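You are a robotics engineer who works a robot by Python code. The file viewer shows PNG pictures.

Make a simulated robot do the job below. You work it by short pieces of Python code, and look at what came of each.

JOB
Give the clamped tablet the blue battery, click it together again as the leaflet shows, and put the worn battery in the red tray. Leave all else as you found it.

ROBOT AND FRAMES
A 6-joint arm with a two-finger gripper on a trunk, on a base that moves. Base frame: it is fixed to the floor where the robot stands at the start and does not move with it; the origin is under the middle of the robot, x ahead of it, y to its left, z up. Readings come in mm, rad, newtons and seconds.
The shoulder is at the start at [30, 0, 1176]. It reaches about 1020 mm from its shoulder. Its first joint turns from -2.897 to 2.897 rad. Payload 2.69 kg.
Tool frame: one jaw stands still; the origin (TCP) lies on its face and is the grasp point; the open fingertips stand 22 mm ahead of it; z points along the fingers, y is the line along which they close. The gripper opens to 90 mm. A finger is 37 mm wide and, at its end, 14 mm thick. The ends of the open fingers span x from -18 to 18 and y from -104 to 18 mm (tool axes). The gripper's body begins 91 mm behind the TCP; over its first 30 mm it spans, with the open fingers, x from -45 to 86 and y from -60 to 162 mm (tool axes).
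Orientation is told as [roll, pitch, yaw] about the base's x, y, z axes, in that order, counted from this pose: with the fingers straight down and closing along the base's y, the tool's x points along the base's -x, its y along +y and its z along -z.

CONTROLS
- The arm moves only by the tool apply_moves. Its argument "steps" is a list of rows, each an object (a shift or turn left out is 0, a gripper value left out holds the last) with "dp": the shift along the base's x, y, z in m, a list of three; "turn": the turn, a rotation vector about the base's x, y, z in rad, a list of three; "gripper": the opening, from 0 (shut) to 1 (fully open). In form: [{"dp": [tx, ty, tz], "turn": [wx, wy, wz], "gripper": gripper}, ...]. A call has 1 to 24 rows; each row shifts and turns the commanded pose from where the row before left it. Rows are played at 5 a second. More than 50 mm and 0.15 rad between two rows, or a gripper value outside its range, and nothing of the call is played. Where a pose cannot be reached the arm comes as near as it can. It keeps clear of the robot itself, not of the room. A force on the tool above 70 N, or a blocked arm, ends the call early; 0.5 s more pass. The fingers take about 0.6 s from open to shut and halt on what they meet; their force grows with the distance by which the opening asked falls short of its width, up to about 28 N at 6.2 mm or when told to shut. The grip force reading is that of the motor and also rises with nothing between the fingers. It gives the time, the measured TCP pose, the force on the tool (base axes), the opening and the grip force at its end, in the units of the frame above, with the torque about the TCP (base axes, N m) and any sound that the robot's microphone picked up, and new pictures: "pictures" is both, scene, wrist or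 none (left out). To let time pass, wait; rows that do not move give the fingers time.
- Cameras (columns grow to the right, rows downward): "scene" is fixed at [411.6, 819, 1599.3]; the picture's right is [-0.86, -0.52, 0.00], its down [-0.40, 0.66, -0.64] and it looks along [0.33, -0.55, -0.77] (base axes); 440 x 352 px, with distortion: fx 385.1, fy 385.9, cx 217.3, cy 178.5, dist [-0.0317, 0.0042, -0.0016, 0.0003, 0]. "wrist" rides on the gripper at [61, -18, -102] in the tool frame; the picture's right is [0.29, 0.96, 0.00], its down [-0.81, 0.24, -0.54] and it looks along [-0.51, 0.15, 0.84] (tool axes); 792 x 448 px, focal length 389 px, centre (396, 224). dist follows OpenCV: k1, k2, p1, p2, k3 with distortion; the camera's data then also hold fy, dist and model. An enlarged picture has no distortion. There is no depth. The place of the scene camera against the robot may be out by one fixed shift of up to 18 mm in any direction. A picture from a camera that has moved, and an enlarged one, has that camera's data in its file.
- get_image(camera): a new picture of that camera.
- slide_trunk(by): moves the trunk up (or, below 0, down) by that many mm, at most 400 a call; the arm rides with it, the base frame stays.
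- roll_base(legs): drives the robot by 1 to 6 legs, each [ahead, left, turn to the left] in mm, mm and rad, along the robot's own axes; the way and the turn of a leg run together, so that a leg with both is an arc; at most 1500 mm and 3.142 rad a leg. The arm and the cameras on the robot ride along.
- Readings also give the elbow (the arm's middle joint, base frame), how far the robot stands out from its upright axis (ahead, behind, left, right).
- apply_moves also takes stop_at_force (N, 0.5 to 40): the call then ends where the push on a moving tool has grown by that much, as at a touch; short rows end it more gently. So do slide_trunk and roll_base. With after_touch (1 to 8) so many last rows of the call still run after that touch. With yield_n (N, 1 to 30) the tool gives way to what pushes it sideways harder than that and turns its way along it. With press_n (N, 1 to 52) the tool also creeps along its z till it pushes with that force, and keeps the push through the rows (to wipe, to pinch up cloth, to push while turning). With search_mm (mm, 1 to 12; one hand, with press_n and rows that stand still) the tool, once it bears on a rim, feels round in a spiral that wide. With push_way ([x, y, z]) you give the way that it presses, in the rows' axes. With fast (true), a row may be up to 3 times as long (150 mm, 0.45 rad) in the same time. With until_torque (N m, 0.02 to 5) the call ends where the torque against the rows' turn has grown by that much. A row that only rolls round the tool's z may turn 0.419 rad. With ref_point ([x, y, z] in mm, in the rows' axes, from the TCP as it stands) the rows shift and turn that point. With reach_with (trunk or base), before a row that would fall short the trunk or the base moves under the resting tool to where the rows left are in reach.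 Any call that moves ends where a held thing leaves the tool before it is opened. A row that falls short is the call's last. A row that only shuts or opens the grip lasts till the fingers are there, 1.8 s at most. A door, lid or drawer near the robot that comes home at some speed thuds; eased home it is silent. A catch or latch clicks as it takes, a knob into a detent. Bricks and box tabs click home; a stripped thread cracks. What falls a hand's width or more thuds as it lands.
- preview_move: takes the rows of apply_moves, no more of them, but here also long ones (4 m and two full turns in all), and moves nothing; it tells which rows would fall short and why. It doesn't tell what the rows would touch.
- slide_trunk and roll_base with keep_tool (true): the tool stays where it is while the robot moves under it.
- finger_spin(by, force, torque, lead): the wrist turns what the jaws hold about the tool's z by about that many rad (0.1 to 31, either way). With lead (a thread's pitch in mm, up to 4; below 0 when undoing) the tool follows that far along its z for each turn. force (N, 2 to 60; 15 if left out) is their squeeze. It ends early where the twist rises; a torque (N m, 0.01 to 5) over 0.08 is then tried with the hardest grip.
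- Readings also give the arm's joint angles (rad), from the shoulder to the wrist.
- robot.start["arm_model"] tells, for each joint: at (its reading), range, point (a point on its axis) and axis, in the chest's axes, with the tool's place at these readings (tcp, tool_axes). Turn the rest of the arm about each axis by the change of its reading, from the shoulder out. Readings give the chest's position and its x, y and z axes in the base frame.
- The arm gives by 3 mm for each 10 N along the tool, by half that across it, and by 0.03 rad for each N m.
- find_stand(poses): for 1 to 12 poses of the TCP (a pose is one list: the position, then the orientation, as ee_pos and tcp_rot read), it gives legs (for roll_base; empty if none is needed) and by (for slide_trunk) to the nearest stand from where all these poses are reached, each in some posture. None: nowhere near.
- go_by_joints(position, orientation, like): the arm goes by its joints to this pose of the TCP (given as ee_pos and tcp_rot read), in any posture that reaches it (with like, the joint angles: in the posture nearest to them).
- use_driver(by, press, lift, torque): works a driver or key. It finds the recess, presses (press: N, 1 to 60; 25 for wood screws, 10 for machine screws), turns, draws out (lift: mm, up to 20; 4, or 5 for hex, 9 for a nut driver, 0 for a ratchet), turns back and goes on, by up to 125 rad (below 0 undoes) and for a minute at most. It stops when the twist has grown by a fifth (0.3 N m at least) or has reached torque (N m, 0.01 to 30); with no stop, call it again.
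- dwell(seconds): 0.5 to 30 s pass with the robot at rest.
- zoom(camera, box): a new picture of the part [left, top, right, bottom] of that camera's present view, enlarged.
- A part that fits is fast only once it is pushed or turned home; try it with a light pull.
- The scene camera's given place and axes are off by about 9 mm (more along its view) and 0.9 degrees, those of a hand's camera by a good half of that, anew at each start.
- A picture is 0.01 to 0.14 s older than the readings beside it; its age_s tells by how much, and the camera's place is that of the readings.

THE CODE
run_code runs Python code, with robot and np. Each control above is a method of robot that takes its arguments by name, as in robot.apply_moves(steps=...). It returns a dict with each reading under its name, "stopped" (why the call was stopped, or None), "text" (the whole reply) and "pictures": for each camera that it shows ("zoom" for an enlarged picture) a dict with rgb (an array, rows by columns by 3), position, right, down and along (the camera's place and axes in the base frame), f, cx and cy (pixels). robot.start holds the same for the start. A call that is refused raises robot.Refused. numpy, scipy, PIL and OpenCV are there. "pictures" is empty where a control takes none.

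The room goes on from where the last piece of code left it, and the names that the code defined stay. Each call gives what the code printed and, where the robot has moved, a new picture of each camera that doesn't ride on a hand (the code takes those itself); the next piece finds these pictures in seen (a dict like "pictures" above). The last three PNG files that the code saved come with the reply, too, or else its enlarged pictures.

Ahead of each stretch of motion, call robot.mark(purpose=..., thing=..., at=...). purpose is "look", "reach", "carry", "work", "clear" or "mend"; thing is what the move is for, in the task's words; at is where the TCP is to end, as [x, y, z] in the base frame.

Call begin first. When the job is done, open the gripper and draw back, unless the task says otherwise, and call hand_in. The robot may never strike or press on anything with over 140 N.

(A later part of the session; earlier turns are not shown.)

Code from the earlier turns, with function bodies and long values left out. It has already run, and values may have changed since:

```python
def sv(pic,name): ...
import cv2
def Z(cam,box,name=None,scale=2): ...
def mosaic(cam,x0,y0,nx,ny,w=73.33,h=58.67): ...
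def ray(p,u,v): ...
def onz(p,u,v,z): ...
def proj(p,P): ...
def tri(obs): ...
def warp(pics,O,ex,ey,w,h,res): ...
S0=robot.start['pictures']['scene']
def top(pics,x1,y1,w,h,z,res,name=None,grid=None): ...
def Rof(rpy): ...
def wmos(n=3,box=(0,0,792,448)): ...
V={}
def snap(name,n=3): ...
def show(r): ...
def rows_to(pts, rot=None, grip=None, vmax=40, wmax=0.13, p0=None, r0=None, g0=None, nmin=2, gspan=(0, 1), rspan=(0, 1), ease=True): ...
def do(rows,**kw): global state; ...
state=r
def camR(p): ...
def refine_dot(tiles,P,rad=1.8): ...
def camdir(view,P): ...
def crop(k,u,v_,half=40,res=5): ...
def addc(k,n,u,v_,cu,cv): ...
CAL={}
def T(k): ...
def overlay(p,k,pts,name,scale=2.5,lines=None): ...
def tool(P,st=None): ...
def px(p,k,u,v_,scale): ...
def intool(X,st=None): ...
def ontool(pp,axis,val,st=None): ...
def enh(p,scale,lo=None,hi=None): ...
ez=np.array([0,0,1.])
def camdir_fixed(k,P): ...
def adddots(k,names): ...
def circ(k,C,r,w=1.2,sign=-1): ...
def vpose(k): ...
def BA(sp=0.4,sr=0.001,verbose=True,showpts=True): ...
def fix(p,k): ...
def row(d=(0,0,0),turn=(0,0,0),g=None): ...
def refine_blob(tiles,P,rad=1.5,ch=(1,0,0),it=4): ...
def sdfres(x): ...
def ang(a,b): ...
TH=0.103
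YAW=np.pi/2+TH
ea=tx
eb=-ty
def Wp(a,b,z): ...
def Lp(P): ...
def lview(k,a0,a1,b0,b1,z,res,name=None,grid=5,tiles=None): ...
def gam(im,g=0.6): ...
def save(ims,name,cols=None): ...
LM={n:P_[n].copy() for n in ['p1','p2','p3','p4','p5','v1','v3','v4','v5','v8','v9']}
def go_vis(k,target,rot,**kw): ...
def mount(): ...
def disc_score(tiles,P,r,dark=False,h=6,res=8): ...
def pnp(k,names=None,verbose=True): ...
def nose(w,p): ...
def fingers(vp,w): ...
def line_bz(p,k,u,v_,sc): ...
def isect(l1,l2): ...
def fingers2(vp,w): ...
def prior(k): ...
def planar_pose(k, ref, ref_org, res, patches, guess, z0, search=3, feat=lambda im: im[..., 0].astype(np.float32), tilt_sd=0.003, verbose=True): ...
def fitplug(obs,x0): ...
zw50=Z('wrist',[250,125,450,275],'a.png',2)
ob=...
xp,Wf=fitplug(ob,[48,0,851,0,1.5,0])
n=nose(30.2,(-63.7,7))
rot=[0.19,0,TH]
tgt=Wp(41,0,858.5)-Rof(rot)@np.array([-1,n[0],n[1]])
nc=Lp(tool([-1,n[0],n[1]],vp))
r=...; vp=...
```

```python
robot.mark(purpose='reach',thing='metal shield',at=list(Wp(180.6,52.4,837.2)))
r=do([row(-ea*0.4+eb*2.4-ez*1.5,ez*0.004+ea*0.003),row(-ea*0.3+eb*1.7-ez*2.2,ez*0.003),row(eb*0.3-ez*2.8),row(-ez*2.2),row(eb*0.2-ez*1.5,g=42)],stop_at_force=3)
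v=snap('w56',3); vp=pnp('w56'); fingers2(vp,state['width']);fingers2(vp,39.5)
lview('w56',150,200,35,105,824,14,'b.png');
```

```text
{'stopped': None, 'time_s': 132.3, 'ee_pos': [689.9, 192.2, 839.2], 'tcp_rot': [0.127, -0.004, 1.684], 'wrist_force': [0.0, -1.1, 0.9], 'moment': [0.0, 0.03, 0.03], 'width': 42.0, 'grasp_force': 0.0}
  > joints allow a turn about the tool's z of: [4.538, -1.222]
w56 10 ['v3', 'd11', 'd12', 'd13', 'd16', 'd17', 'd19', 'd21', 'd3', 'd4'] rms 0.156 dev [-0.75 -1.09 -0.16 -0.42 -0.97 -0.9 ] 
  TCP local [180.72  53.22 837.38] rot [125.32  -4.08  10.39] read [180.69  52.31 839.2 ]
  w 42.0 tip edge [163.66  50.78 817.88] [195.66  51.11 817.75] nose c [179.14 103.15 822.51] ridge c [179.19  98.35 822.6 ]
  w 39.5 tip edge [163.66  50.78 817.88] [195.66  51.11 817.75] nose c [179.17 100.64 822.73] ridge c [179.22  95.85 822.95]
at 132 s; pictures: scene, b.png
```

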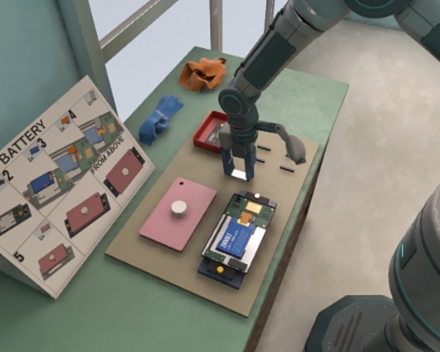

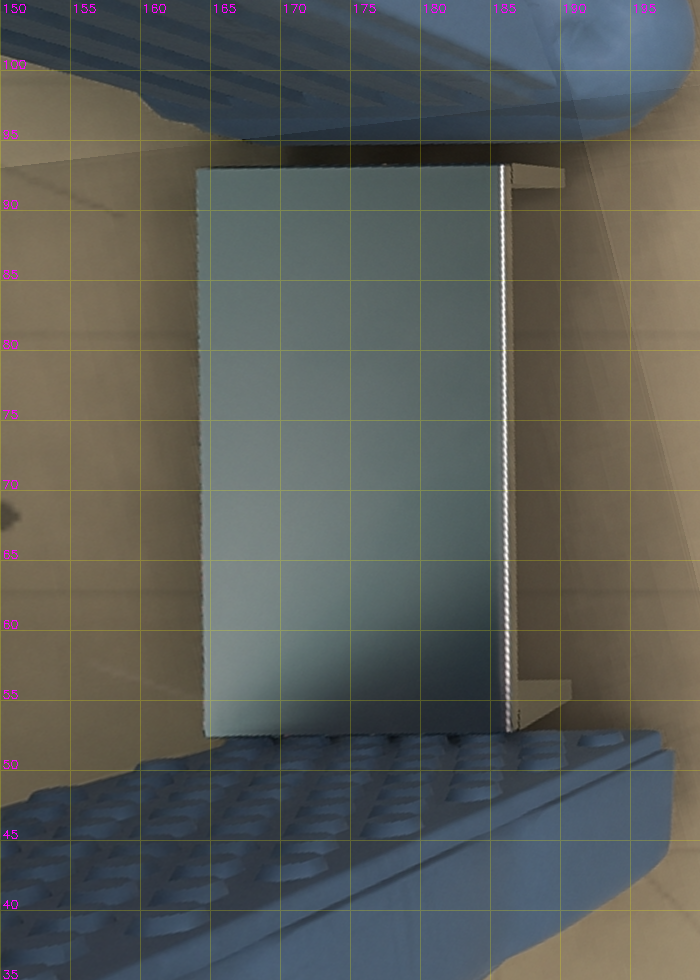

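```python
r=do([row(g=38.5),row(g=34.5),row(),row()])
if 38.5<state['width']<41 and state['grasp_force']>12:
    robot.mark(purpose='carry',thing='metal shield',at=list(Wp(46.3,-19,865)))
    r=do(go_vis('w56',[Wp(180.7,53.2,892),Wp(46.3,-19,890),Wp(46.3,-19,876.5)],[0.125,-0.004,YAW],vmax=25))
    v=snap('w57',4); vp=pnp('w57'); fingers2(vp,state['width'])
    zt=vp['ee_pos'][2]-13.3
    zs57=Z('scene',[228,190,273,226],'c.png',2)
    save([lview('w10',20,65,-30,30,851.6,11),lview('w57',20,65,-30,30,zt,11),lview('s4',20,65,-30,30,zt,11,tiles=[zs57])],'b.png')
```

```text
{'stopped': None, 'time_s': 133.5, 'ee_pos': [689.6, 192.3, 839.1], 'tcp_rot': [0.124, 0.004, 1.683], 'wrist_force': [-0.1, 0.6, 1.5], 'moment': [0.05, 0.03, 0.01], 'width': 39.6, 'grasp_force': 21.9}
  > mean force: [0.31, 0.1, 0.39]
  > joints allow a turn about the tool's z of: [4.538, -1.222]
{'stopped': None, 'time_s': 136.2, 'ee_pos': [602.8, 319.1, 875.6], 'tcp_rot': [0.128, -0.003, 1.671], 'wrist_force': [0.5, 0.4, 0.3], 'moment': [-0.02, -0.01, -0.01], 'width': 39.6, 'grasp_force': 22.0}
  > joints allow a turn about the tool's z of: [4.363, -1.571]
w57 17 ['p1', 'p2', 'p5', 'v1', 'v3', 'v4', 'v5', 'v8', 'v9', 'v10', 'v11', 'v12', 'v13', 'v14', 'v15', 'd3', 'd4'] rms 0.135 dev [-0.49  0.1   0.52  0.46  0.86  0.67] 
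  TCP local [ 44.34 -20.72 875.79] rot [128.12  -1.84  -3.81] read [ 45.51 -21.28 875.6 ]
  w 39.6 tip edge [ 27.29 -22.97 856.26] [ 59.29 -23.09 856.2 ] nose c [ 43.49  26.78 860.99] ridge c [ 43.47  21.99 861.22]
at 136 s; pictures: scene, c.png, b.png
```

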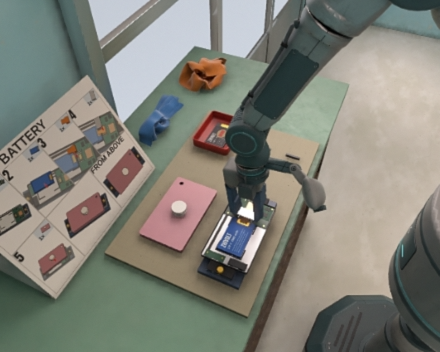

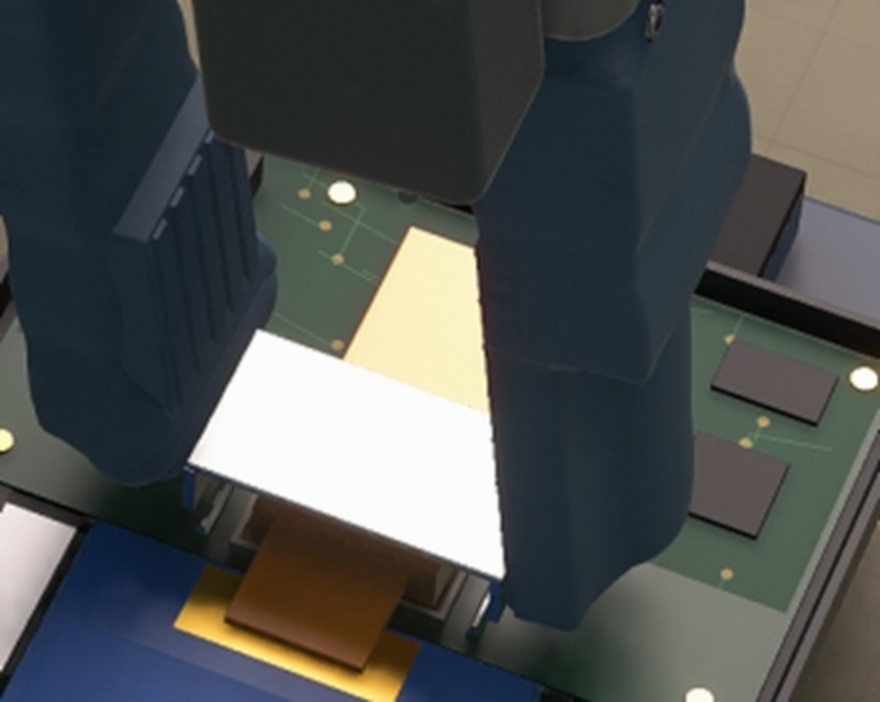

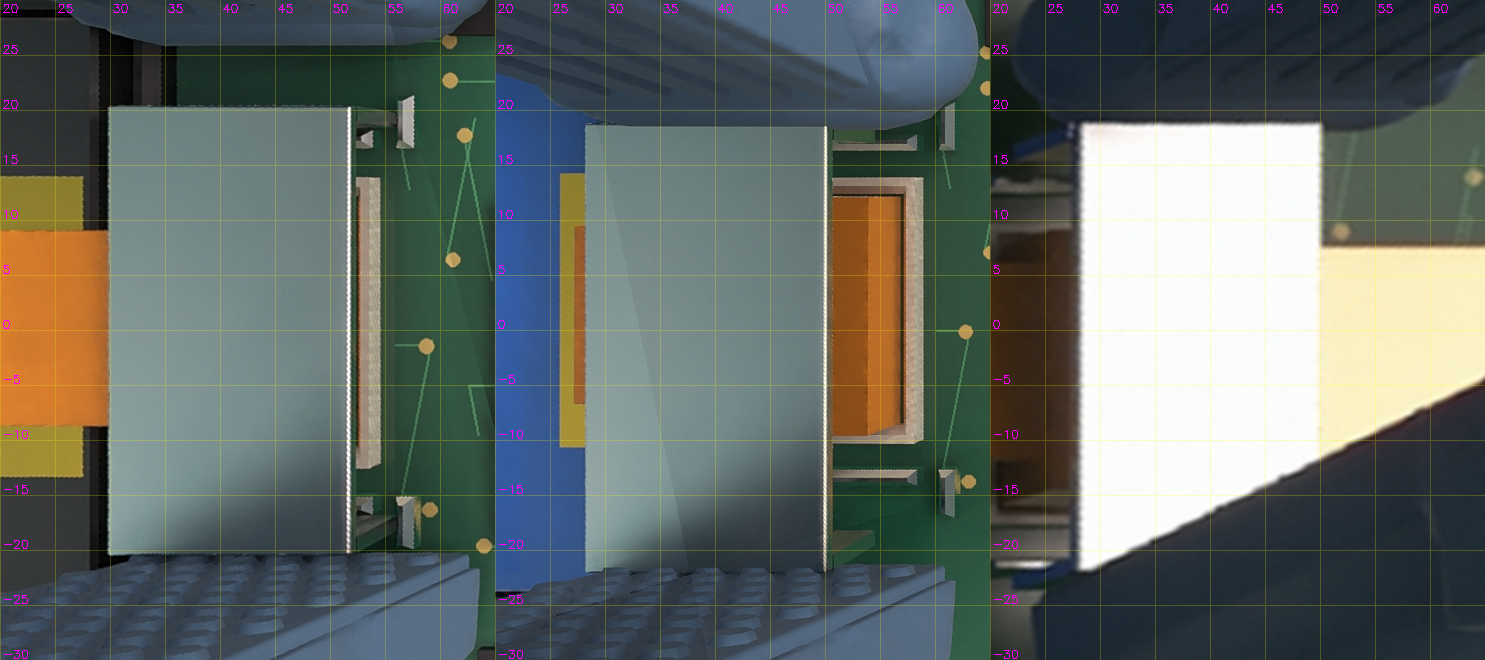

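```python
ST=np.array([45.8,-19.12,864.9])
r=do([row(ea*0.9+eb*1.0-ez*1.5),row(ea*0.55+eb*0.6-ez*2.2),row(-ez*2.2),row(-ez*1.5)],stop_at_force=3)
v=snap('w58',3); vp=pnp('w58'); e=ST-Lp(vp['ee_pos']); print(e)
lview('w58',20,65,-30,30,vp['ee_pos'][2]-13.3,11,'b.png');
```

```text
{'stopped': None, 'time_s': 137.5, 'ee_pos': [605.9, 318.8, 868.4], 'tcp_rot': [0.127, -0.001, 1.671], 'wrist_force': [0.5, 0.7, 0.5], 'moment': [-0.01, -0.03, 0.0], 'width': 39.6, 'grasp_force': 22.0}
  > joints allow a turn about the tool's z of: [4.363, -1.571]
w58 17 ['p1', 'p2', 'p4', 'p5', 'v3', 'v4', 'v5', 'v8', 'v9', 'v10', 'v11', 'v12', 'v13', 'v14', 'v15', 'd3', 'd4'] rms 0.14 dev [ 0.68  0.84 -0.99  0.06  0.48  1.05] 
  TCP local [ 45.82 -18.18 870.23] rot [126.63  -1.28  -3.45] read [ 46.13 -18.23 868.4 ]
[-0.02 -0.94 -5.33]
at 137 s; pictures: scene, b.png
```

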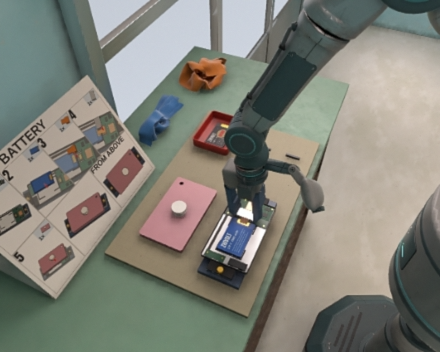

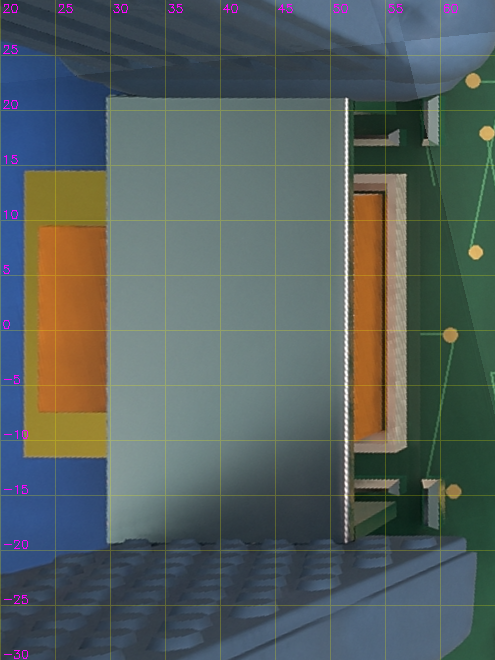

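```python
r=do([row(-eb*0.5-ez*1.0,ez*0.002),row(-eb*0.2-ez*1.0)],stop_at_force=3)
v=snap('w59',3); vp=pnp('w59'); e=ST-Lp(vp['ee_pos']); print(e)
if np.abs(e[:2]).max()<0.7:
    r=do([row(ea*e[0]*0.6+eb*e[1]*0.6-ez*0.5)]+[row(ez*(e[2]+0.2)/3)]*3+[row(),row()],stop_at_force=5)
    v=snap('w60',3); vp=pnp('w60'); e=ST-Lp(vp['ee_pos']); print(e)
k=list(V)[-1]
save([lview('w10',20,65,-30,30,851.6,11),lview(k,20,65,-30,30,vp['ee_pos'][2]-13.3,11)],'b.png')
```

```text
{'stopped': None, 'time_s': 138.3, 'ee_pos': [604.8, 317.9, 866.5], 'tcp_rot': [0.127, -0.001, 1.671], 'wrist_force': [-0.7, -0.2, 0.3], 'moment': [0.02, 0.01, 0.01], 'width': 39.6, 'grasp_force': 22.0}
  > joints allow a turn about the tool's z of: [4.363, -1.571]
w59 16 ['p1', 'p2', 'p4', 'p5', 'v3', 'v4', 'v5', 'v8', 'v9', 'v11', 'v12', 'v13', 'v14', 'v15', 'd3', 'd4'] rms 0.135 dev [-0.12 -0.15 -0.65  0.22  0.25  0.34] 
  TCP local [ 46.1  -19.14 867.73] rot [126.79  -1.01  -3.56] read [ 46.91 -19.42 866.5 ]
[-0.3   0.02 -2.83]
{'stopped': None, 'time_s': 139.7, 'ee_pos': [605.6, 317.9, 864.5], 'tcp_rot': [0.13, -0.002, 1.67], 'wrist_force': [0.1, 0.3, 0.2], 'moment': [0.04, 0.09, -0.01], 'width': 39.6, 'grasp_force': 21.4}
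  > mean force: [-0.67, -0.78, 1.79]
  > joints allow a turn about the tool's z of: [4.363, -1.571]
  > heard: snap
w60 16 ['p1', 'p2', 'p4', 'p5', 'v3', 'v4', 'v5', 'v8', 'v9', 'v11', 'v12', 'v13', 'v14', 'v15', 'd3', 'd4'] rms 0.137 dev [1.08 0.64 0.24 0.21 0.78 0.41] 
  TCP local [ 46.01 -19.07 864.96] rot [130.17  -2.3   -3.8 ] read [ 46.99 -18.62 864.5 ]
[-0.21 -0.05 -0.06]
at 140 s; pictures: scene, b.png
```

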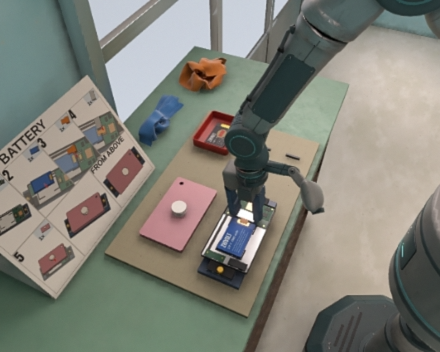

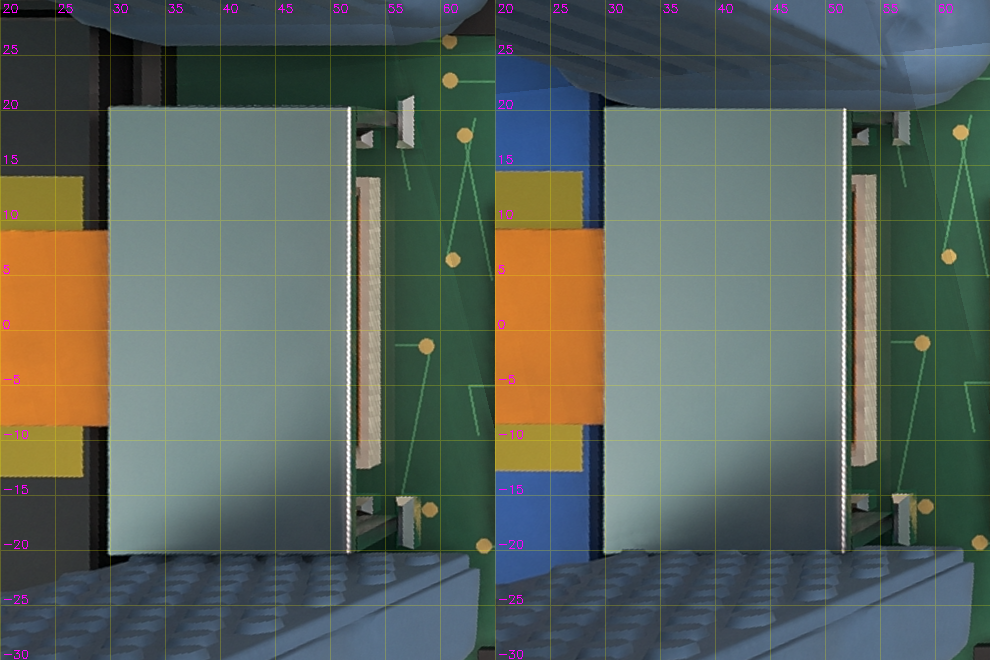

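```python
robot.mark(purpose='clear',thing='metal shield',at=list(vp['ee_pos']-eb*2+ez*14))
r=do([row(-eb*0.3,g=38),row(-eb*0.3,g=41.5),row(-eb*0.6,g=45),row(-eb*0.9+ez*0.6),row(-eb*0.2+ez*2),row(ez*4.5),row(ez*7)])
v=snap('w61',3); vp=pnp('w61')
save([lview('w10',20,65,-30,30,851.6,11),lview('w61',20,65,-30,30,851.6,11)],'b.png')
V['s10']=dict(full=S0,tiles=mosaic('scene',135,172,2,2,w=50,h=42))
save([lview('s0',-110,110,-70,70,853.5,6,grid=10),lview('s10',-110,110,90,230,828.5,6,grid=10)],'a.png',1)
```

```text
{'stopped': None, 'time_s': 141.7, 'ee_pos': [602.6, 319.2, 877.8], 'tcp_rot': [0.122, -0.003, 1.671], 'wrist_force': [0.3, -0.4, -0.3], 'moment': [0.0, -0.02, 0.02], 'width': 45.2, 'grasp_force': 0.1}
  > joints allow a turn about the tool's z of: [4.363, -1.571]
w61 16 ['p1', 'p2', 'p5', 'v1', 'v3', 'v4', 'v5', 'v8', 'v9', 'v10', 'v11', 'v12', 'v13', 'v14', 'v15', 'd3'] rms 0.124 dev [ 0.11  0.52 -0.18  0.24  0.77  0.43] 
  TCP local [ 45.52 -22.01 878.55] rot [122.57  -1.83  -2.56] read [ 45.39 -21.47 877.8 ]
at 142 s; pictures: scene, b.png, a.png
```

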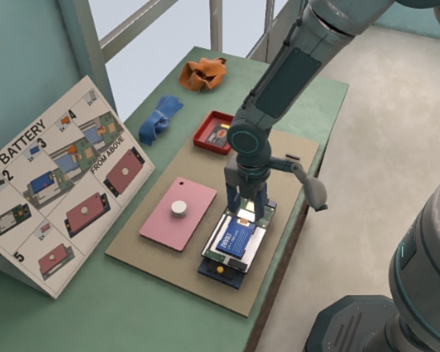

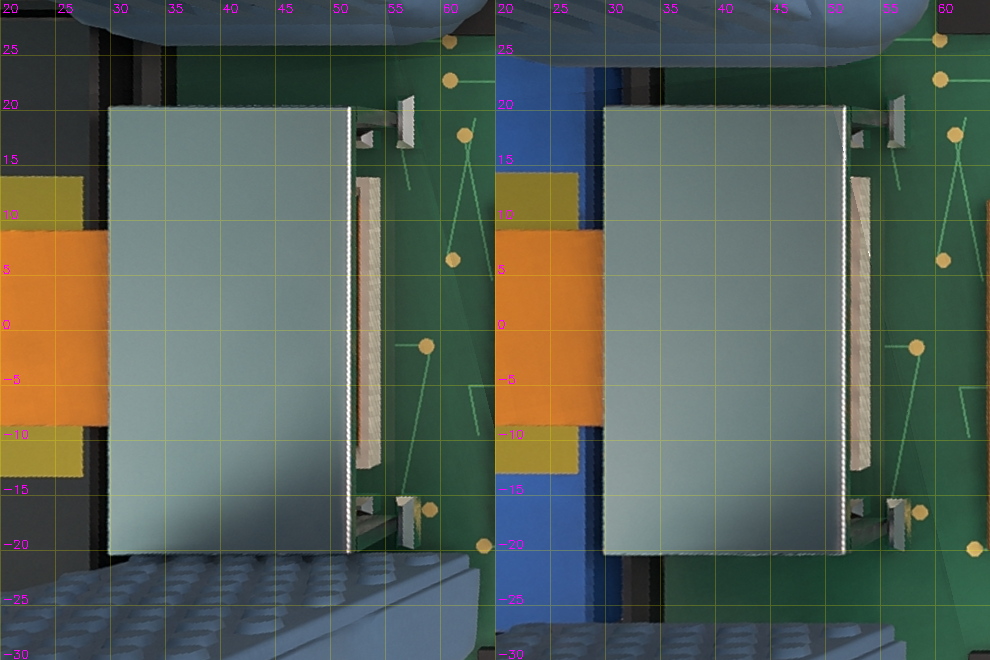

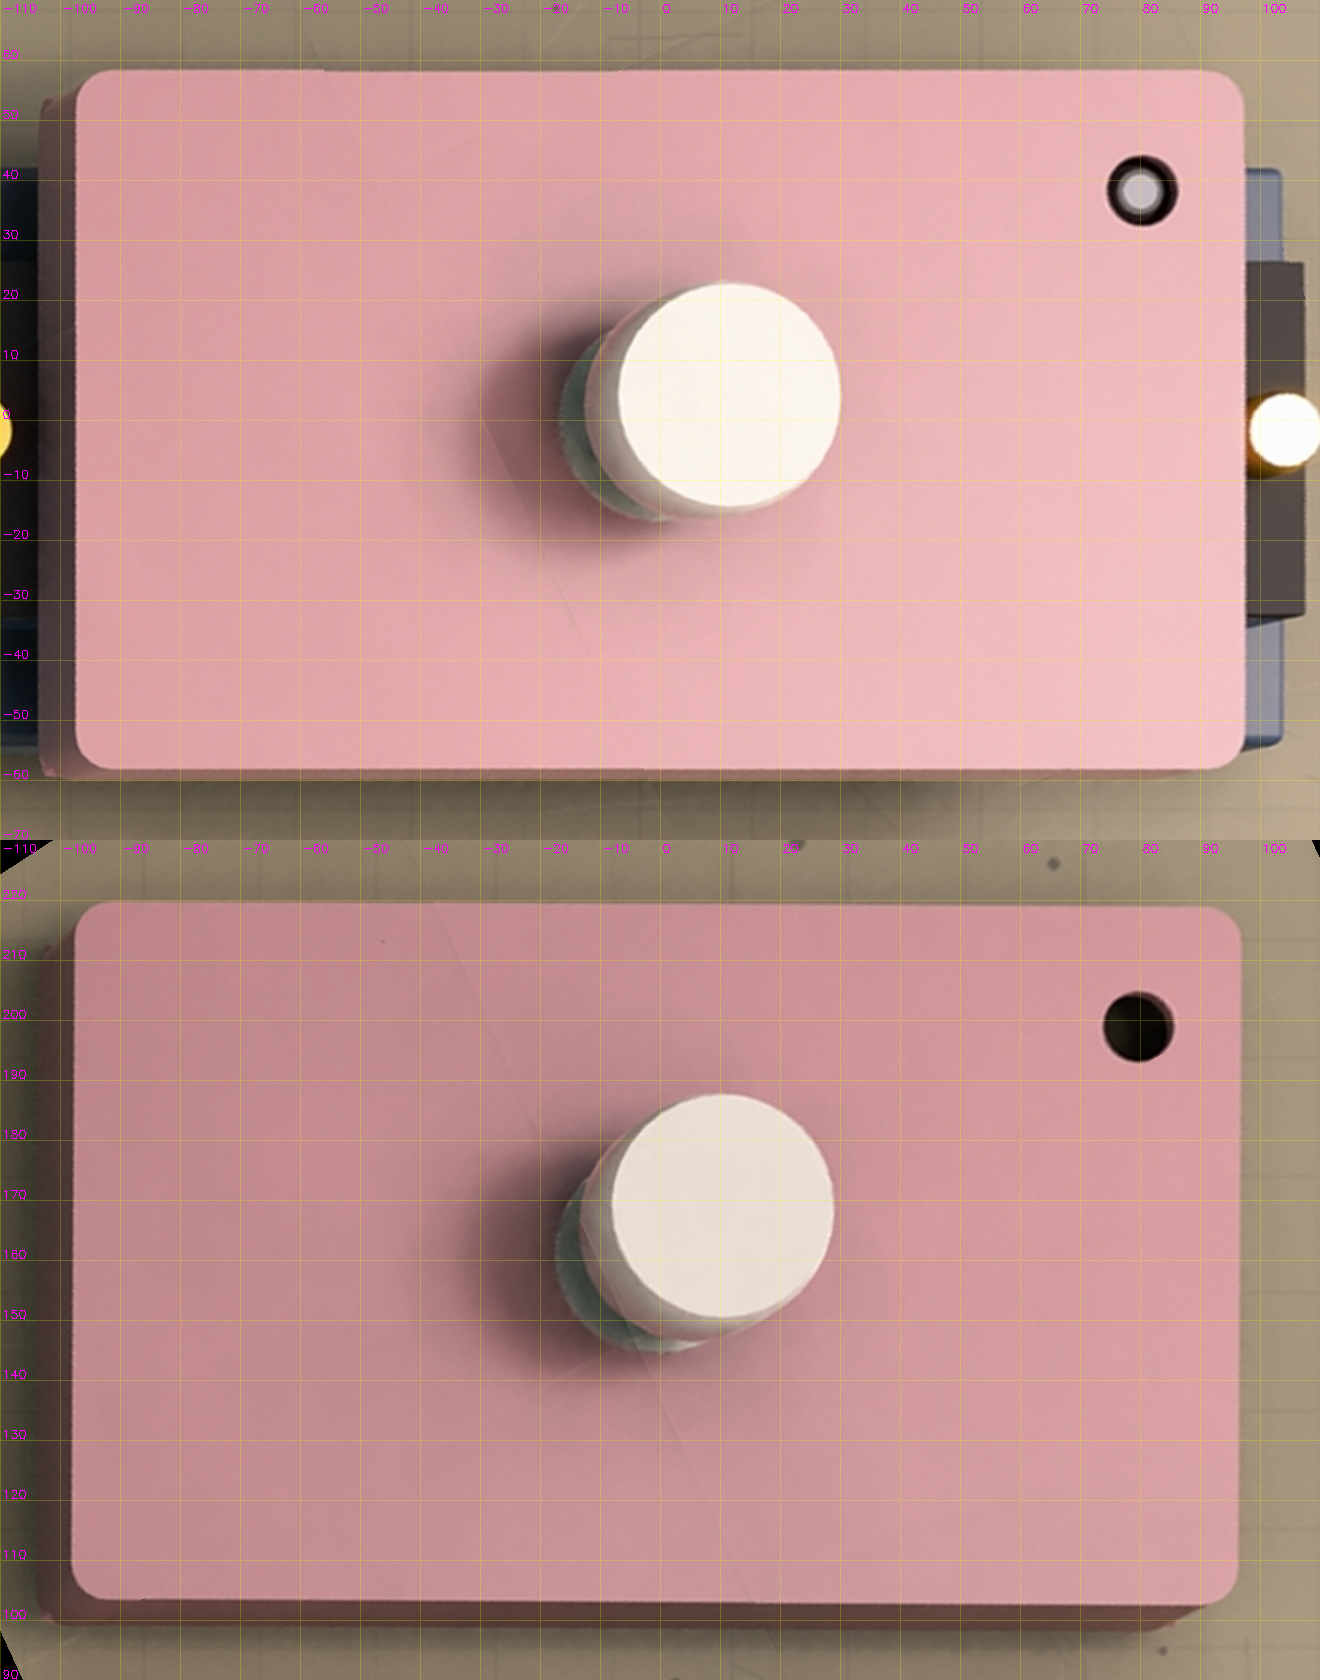

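```python
robot.mark(purpose='reach',thing='tablet cover',at=list(Wp(1.3,142.5,847.4)))
r=do(go_vis('w61',[Wp(42,-8,897),Wp(1.3,140.5,895),Wp(1.3,140.5,868)],[0,0,YAW-0.004],grip=46,vmax=30))
v=snap('w62',4); sv(v['full'],'a.png')
for n_ in ['d8','d20']: LM[n_]=CAL['pts'][n_].copy()
try: vp=pnp('w62')
except Exception as e: print(e); vp=vpose('w62')
zs62=Z('scene',[150,170,220,226],'c.png',2)
save([lview('w62',-30,30,130,190,845.3,12),lview('s10',-30,30,130,190,845.3,12)],'b.png')
V['s11']=dict(full=S0,tiles=mosaic('scene',190,185,2,3,w=48,h=38))
```

```text
{'stopped': None, 'time_s': 144.6, 'ee_pos': [759.2, 379.4, 865.6], 'tcp_rot': [0.002, 0.002, 1.671], 'wrist_force': [-0.3, 0.0, 0.8], 'moment': [-0.02, 0.0, -0.01], 'width': 45.2, 'grasp_force': 0.0}
  > joints allow a turn about the tool's z of: [4.363, -1.571]
w62 6 ['p2', 'p3', 'd3', 'd4', 'd1', 'd2'] rms 0.147 dev [-0.24  0.33 -0.47 -0.08 -0.1   0.95] 
  TCP local [  2.07 141.   866.49] rot [ 2.06  2.31 -4.65] read [  1.61 140.49 865.6 ]
at 145 s; pictures: scene, a.png, c.png, b.png
```

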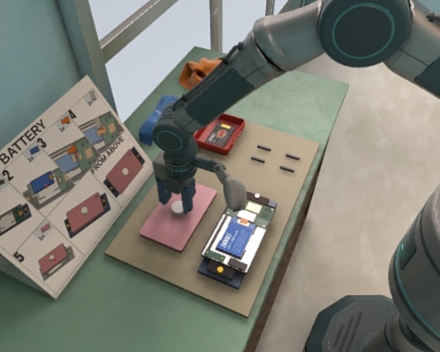

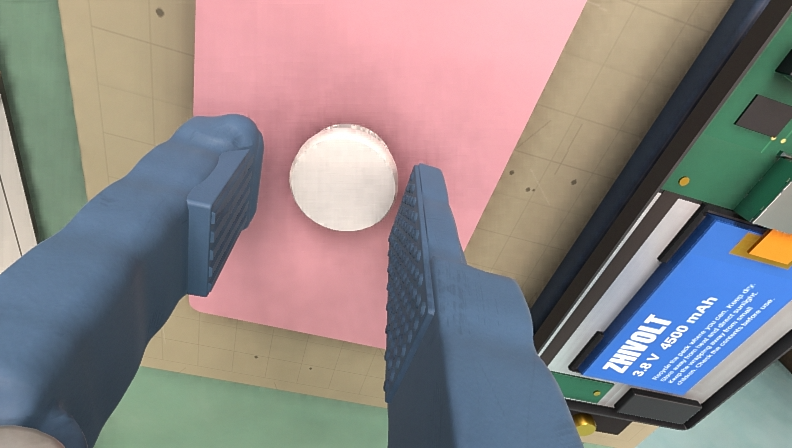

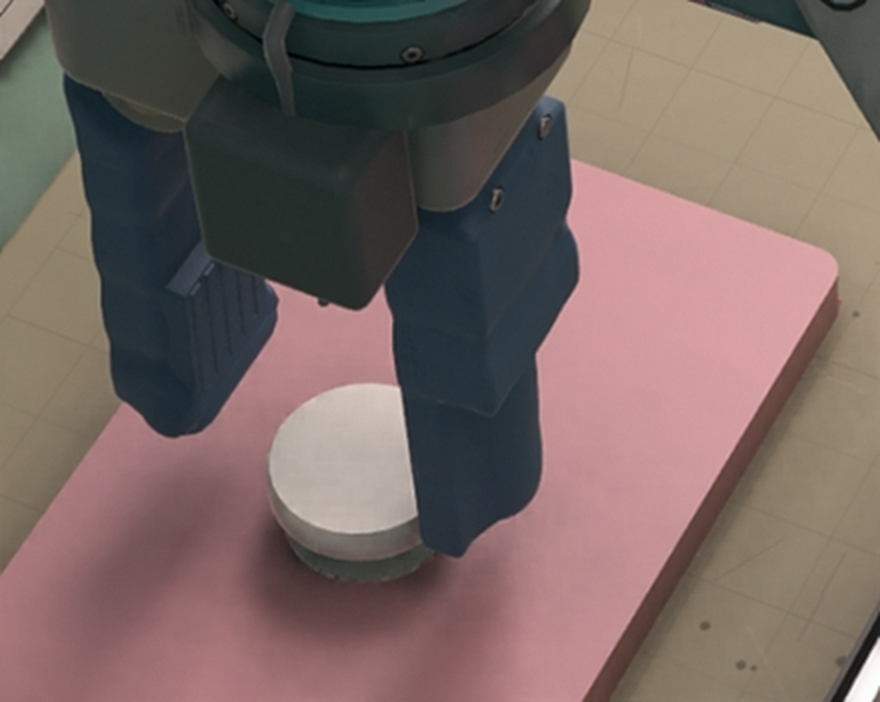

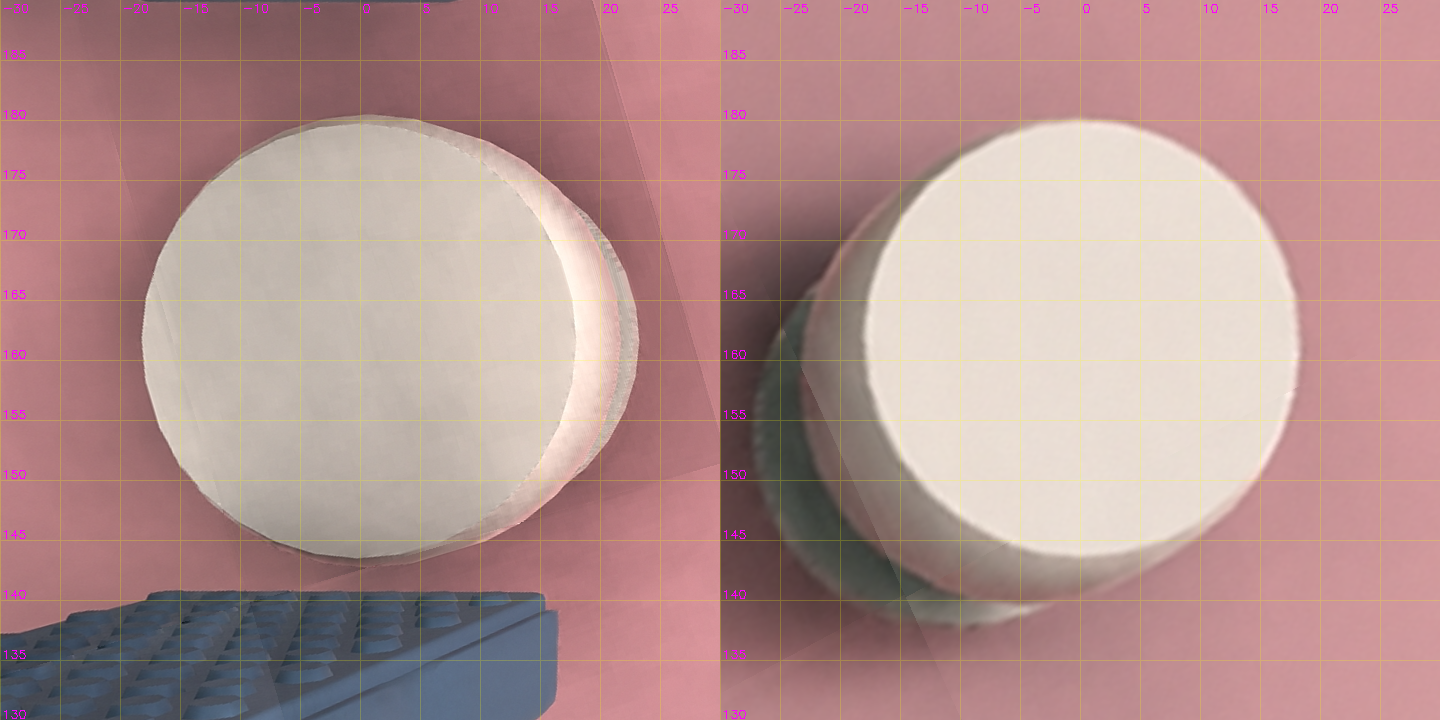

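```python
r=do([row(-ea*0.7+eb*0.2-ez*3),row(-ea*0.4+eb*0.2-ez*5),row(-ez*5),row(eb*0.3-ez*3),row(eb*0.4-ez*1.7,g=41)],stop_at_force=4)
r=do([row(g=36),row(g=0),row(),row()])
v=snap('w63',3); vp=pnp('w63')
save([lview('w63',-30,30,130,190,845.5,12)],'a.png')
if 35<state['width']<38 and state['grasp_force']>20:
    g=Lp(vp['ee_pos']); CT=np.array([g[0],-18.8,g[2]+26.3]); print(CT)
    robot.mark(purpose='carry',thing='tablet cover',at=list(Wp(*CT)))
    r=do(go_vis('w63',[Wp(g[0],g[1],912),Wp(CT[0],CT[1],912),Wp(CT[0],CT[1],CT[2]+15)],[vp['tcp_rot'][0],vp['tcp_rot'][1],vp['tcp_rot'][2]+0.005],vmax=24))
    v=snap('w64',4); vp=vpose('w64'); print(Lp(vp['ee_pos']))
    V['s12']=dict(full=S0,tiles=mosaic('scene',190,180,2,3,w=48,h=38))
    zt=853.5+vp['ee_pos'][2]-CT[2]
    save([lview(k,-125,110,-75,75,zt,6,grid=10) for k in ['s12','w64']],'b.png',1)
```

```text
{'stopped': "stopped in row 5: the force on the tool changed by as much as was asked; the commanded pose now lies on the row's line, as far along as the tool got", 'time_s': 146.5, 'ee_pos': [760.1, 379.7, 850.2], 'tcp_rot': [-0.003, 0.001, 1.671], 'wrist_force': [0.3, -0.4, 0.0], 'moment': [-0.03, -0.01, 0.0], 'width': 41.1, 'grasp_force': 0.0}
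  > joints allow a turn about the tool's z of: [4.363, -1.571]
  > stopped in row 5: the force on the tool changed by as much as was asked; the commanded pose now lies on the row's line, as far along as the tool got
{'stopped': None, 'time_s': 147.6, 'ee_pos': [760.2, 379.9, 850.2], 'tcp_rot': [0.001, 0.005, 1.667], 'wrist_force': [0.3, -0.3, 1.9], 'moment': [0.03, -0.04, -0.01], 'width': 36.5, 'grasp_force': 28.1}
  > mean force: [0.17, -0.65, 1.2]
  > joints allow a turn about the tool's z of: [4.363, -1.571]
w63 6 ['p2', 'p3', 'd3', 'd4', 'd1', 'd2'] rms 0.164 dev [-0.49 -0.36  0.03 -0.1  -0.14 -0.03] 
  TCP local [  1.06 143.04 850.2 ] rot [ 1.25  3.93 -5.61] read [  1.22 141.53 850.2 ]
[  1.06 -18.8  876.5 ]
{'stopped': None, 'time_s': 150.5, 'ee_pos': [599.1, 364.3, 891.5], 'tcp_rot': [0.0, 0.005, 1.679], 'wrist_force': [0.5, 0.9, -0.2], 'moment': [-0.01, 0.02, -0.02], 'width': 36.5, 'grasp_force': 27.5}
  > joints allow a turn about the tool's z of: [4.363, -1.571]
[  0.42 -19.99 891.52]
at 151 s; pictures: scene, a.png, b.png
```

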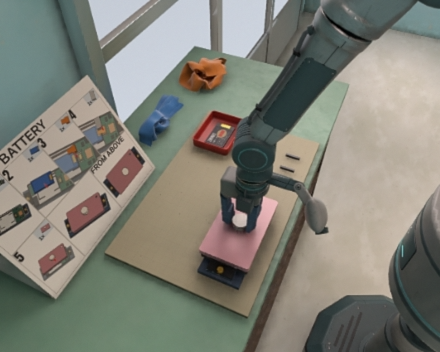

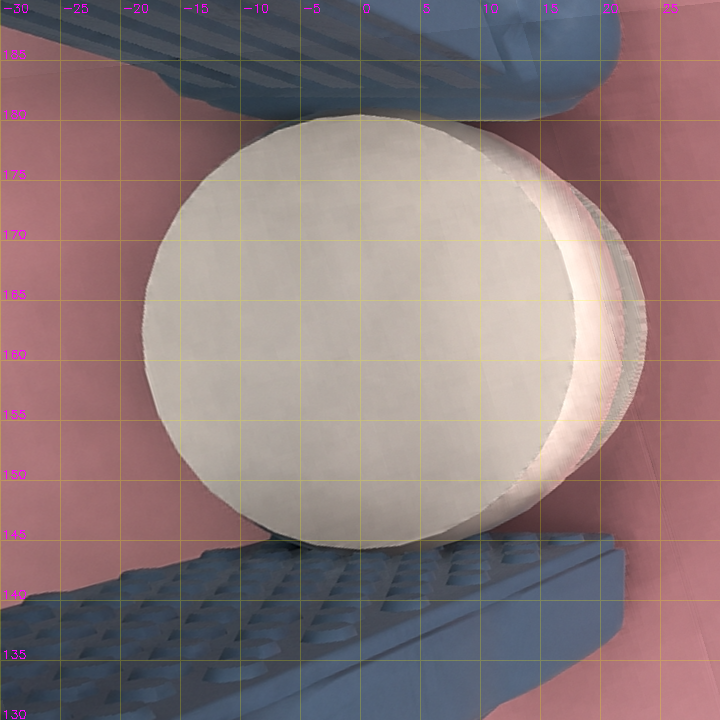

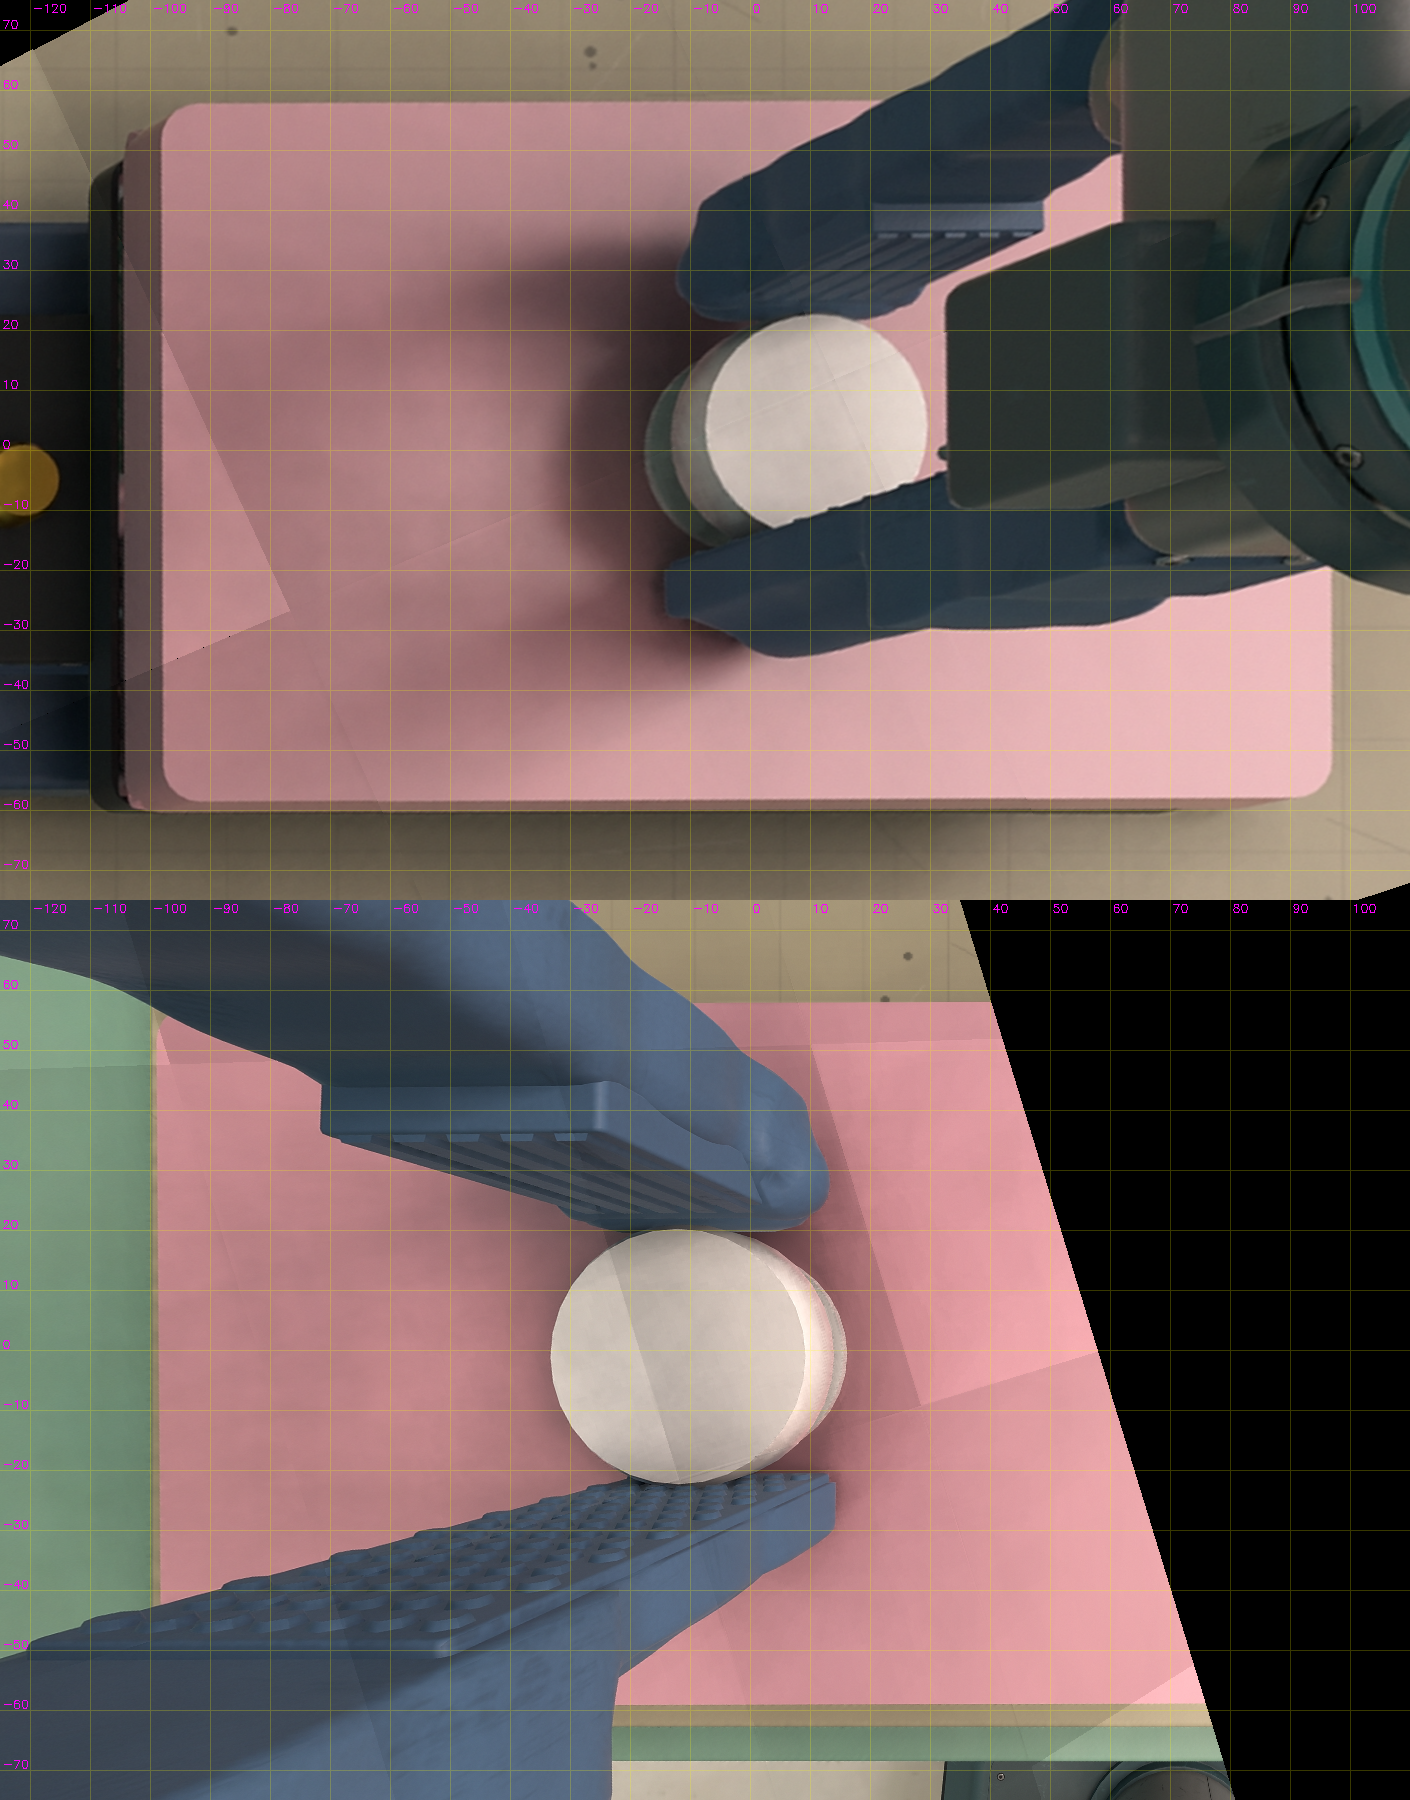

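```python
r=do([row(ea*0.5+eb*0.2-ez*1.8,-ez*0.004),row(ea*0.25+eb*0.1-ez*2.3),row(-ez*2.2),row(-ez*1.5)],stop_at_force=4)
def cover_meas(k,z,res=10):
    im=lview(k,-110,110,-70,70,z,res,grid=None).astype(np.float32); f=cv2.GaussianBlur(im[...,0]-0.3*im[...,1],(0,0),1.2); out={}
    def ed(pr,c,sg):
        g=np.gradient(pr)*sg; w=g[c-25:c+26]; i=w.argmax(); s=slice(max(i-3,0),i+4); ww=np.clip(w[s],0,None); return (np.arange(51)[s]@ww/ww.sum()-25)/res
    for b in (-45,45): out['aL%d'%b]=ed(f[(70-b-3)*res:(70-b+3)*res].mean(0),int((110-97.3)*res),1)
    out['aR']=ed(f[(70+40)*res:(70+46)*res].mean(0),int((110+97.3)*res),-1)
    for a in (-85,-20): out['bT%d'%a]=-ed(f[:,(110+a-3)*res:(110+a+3)*res].mean(1),int((70-58.2)*res),1)
    for a in (-85,0,80): out['bB%d'%a]=-ed(f[:,(110+a-3)*res:(110+a+3)*res].mean(1),int((70+58.2)*res),-1)
    return {n:round(float(x),2) for n,x in out.items()}
print('home',cover_meas('s0',853.5))
def cover_look(kw,ks):
    snap(kw,3); 
    try: vp=pnp(kw,names=['d3','d4'])
    except Exception as e: vp=vpose(kw); print('no dots',Lp(vp['ee_pos']))
    V[ks]=dict(full=S0,tiles=mosaic('scene',190,180,2,3,w=48,h=38))
    zt=854+vp['ee_pos'][2]-CT[2]; print(zt,cover_meas(ks,zt)); return vp
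vp=cover_look('w65','s13')
save([lview('w65',-30,30,-30,30,vp['ee_pos'][2]-4.7,10)],'a.png');Z('scene',[190,235,260,291],'c.png',2.5);
```

```text
{'stopped': None, 'time_s': 151.6, 'ee_pos': [600.5, 363.6, 883.8], 'tcp_rot': [0.001, 0.005, 1.67], 'wrist_force': [0.3, -0.7, -0.2], 'moment': [-0.03, 0.03, 0.04], 'width': 36.5, 'grasp_force': 27.5}
  > joints allow a turn about the tool's z of: [4.363, -1.571]
home {'aL-45': -0.19, 'aL45': -0.18, 'aR': 0.19, 'bT-85': 0.12, 'bT-20': -0.1, 'bB-85': 0.09, 'bB0': 0.08, 'bB80': 0.08}
w65 2 ['d3', 'd4'] rms 0.015 dev [ 0.24 -1.38 -0.07  0.27  0.09  0.21] 
  TCP local [  2.23 -18.97 883.55] rot [ 1.17  5.52 -4.55] read [  1.01 -19.   883.8 ]
861.0447286087642 {'aL-45': 0.88, 'aL45': 1.41, 'aR': 1.22, 'bT-85': 0.71, 'bT-20': 0.4, 'bB-85': -1.03, 'bB0': 0.32, 'bB80': -0.11}
at 152 s; pictures: scene, a.png, c.png
```

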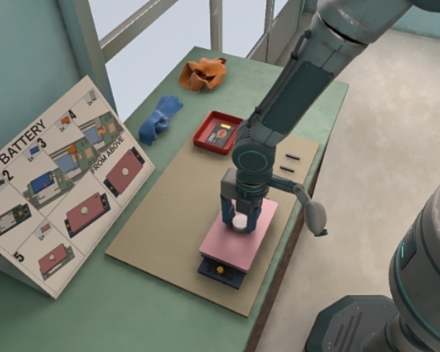

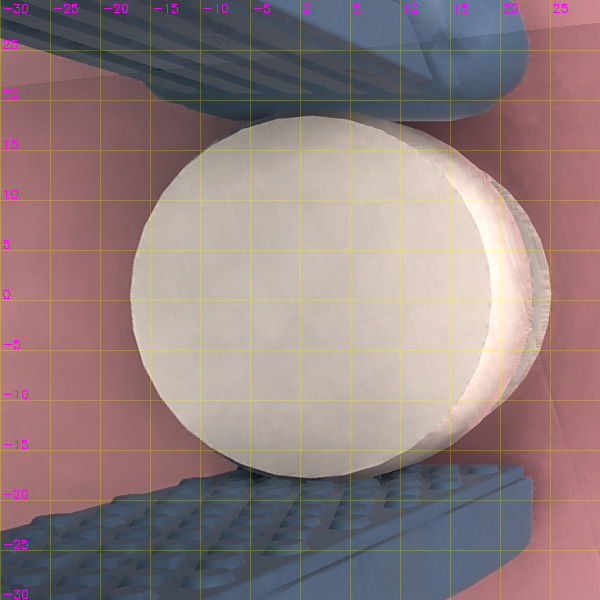

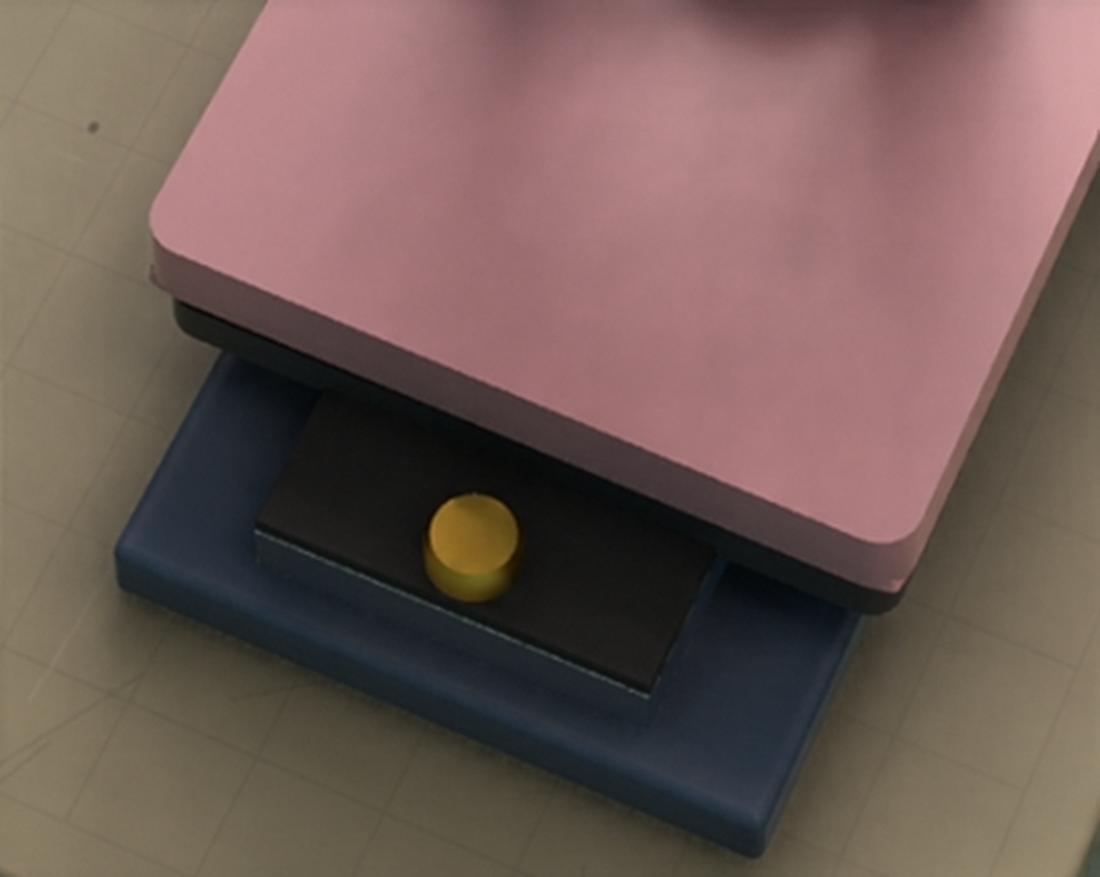

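```python
r=do([row(-ea*0.7-eb*0.15-ez*0.3,ez*0.002),row(-ez*0.9)]+[row(-ez*1.3)]*5+[row(),row()],stop_at_force=6)
vp=cover_look('w66','s14')
Z('scene',[190,235,260,291],'c.png',2);
```

```text
{'stopped': "stopped in row 9: the force on the tool changed by as much as was asked; the commanded pose now lies on the row's line, as far along as the tool got", 'time_s': 153.8, 'ee_pos': [600.4, 364.6, 877.0], 'tcp_rot': [0.001, 0.007, 1.673], 'wrist_force': [1.2, 0.5, -2.5], 'moment': [-0.04, -0.12, 0.05], 'width': 36.5, 'grasp_force': 27.3}
  > mean force: [0.69, -0.13, 1.46]
  > joints allow a turn about the tool's z of: [4.189, -1.571]
  > heard: snap
  > stopped in row 9: the force on the tool changed by as much as was asked; the commanded pose now lies on the row's line, as far along as the tool got
w66 2 ['d3', 'd4'] rms 0.012 dev [ 0.31 -0.47  0.03  0.18  0.15  0.19] 
  TCP local [  1.07 -19.44 876.34] rot [ 1.12  8.41 -1.41] read [  0.   -18.99 877.  ]
853.8315110201866 {'aL-45': -0.29, 'aL45': -0.02, 'aR': -0.11, 'bT-85': 0.18, 'bT-20': -0.01, 'bB-85': 0.31, 'bB0': 0.0, 'bB80': -0.29}
at 154 s; pictures: scene, c.png
```

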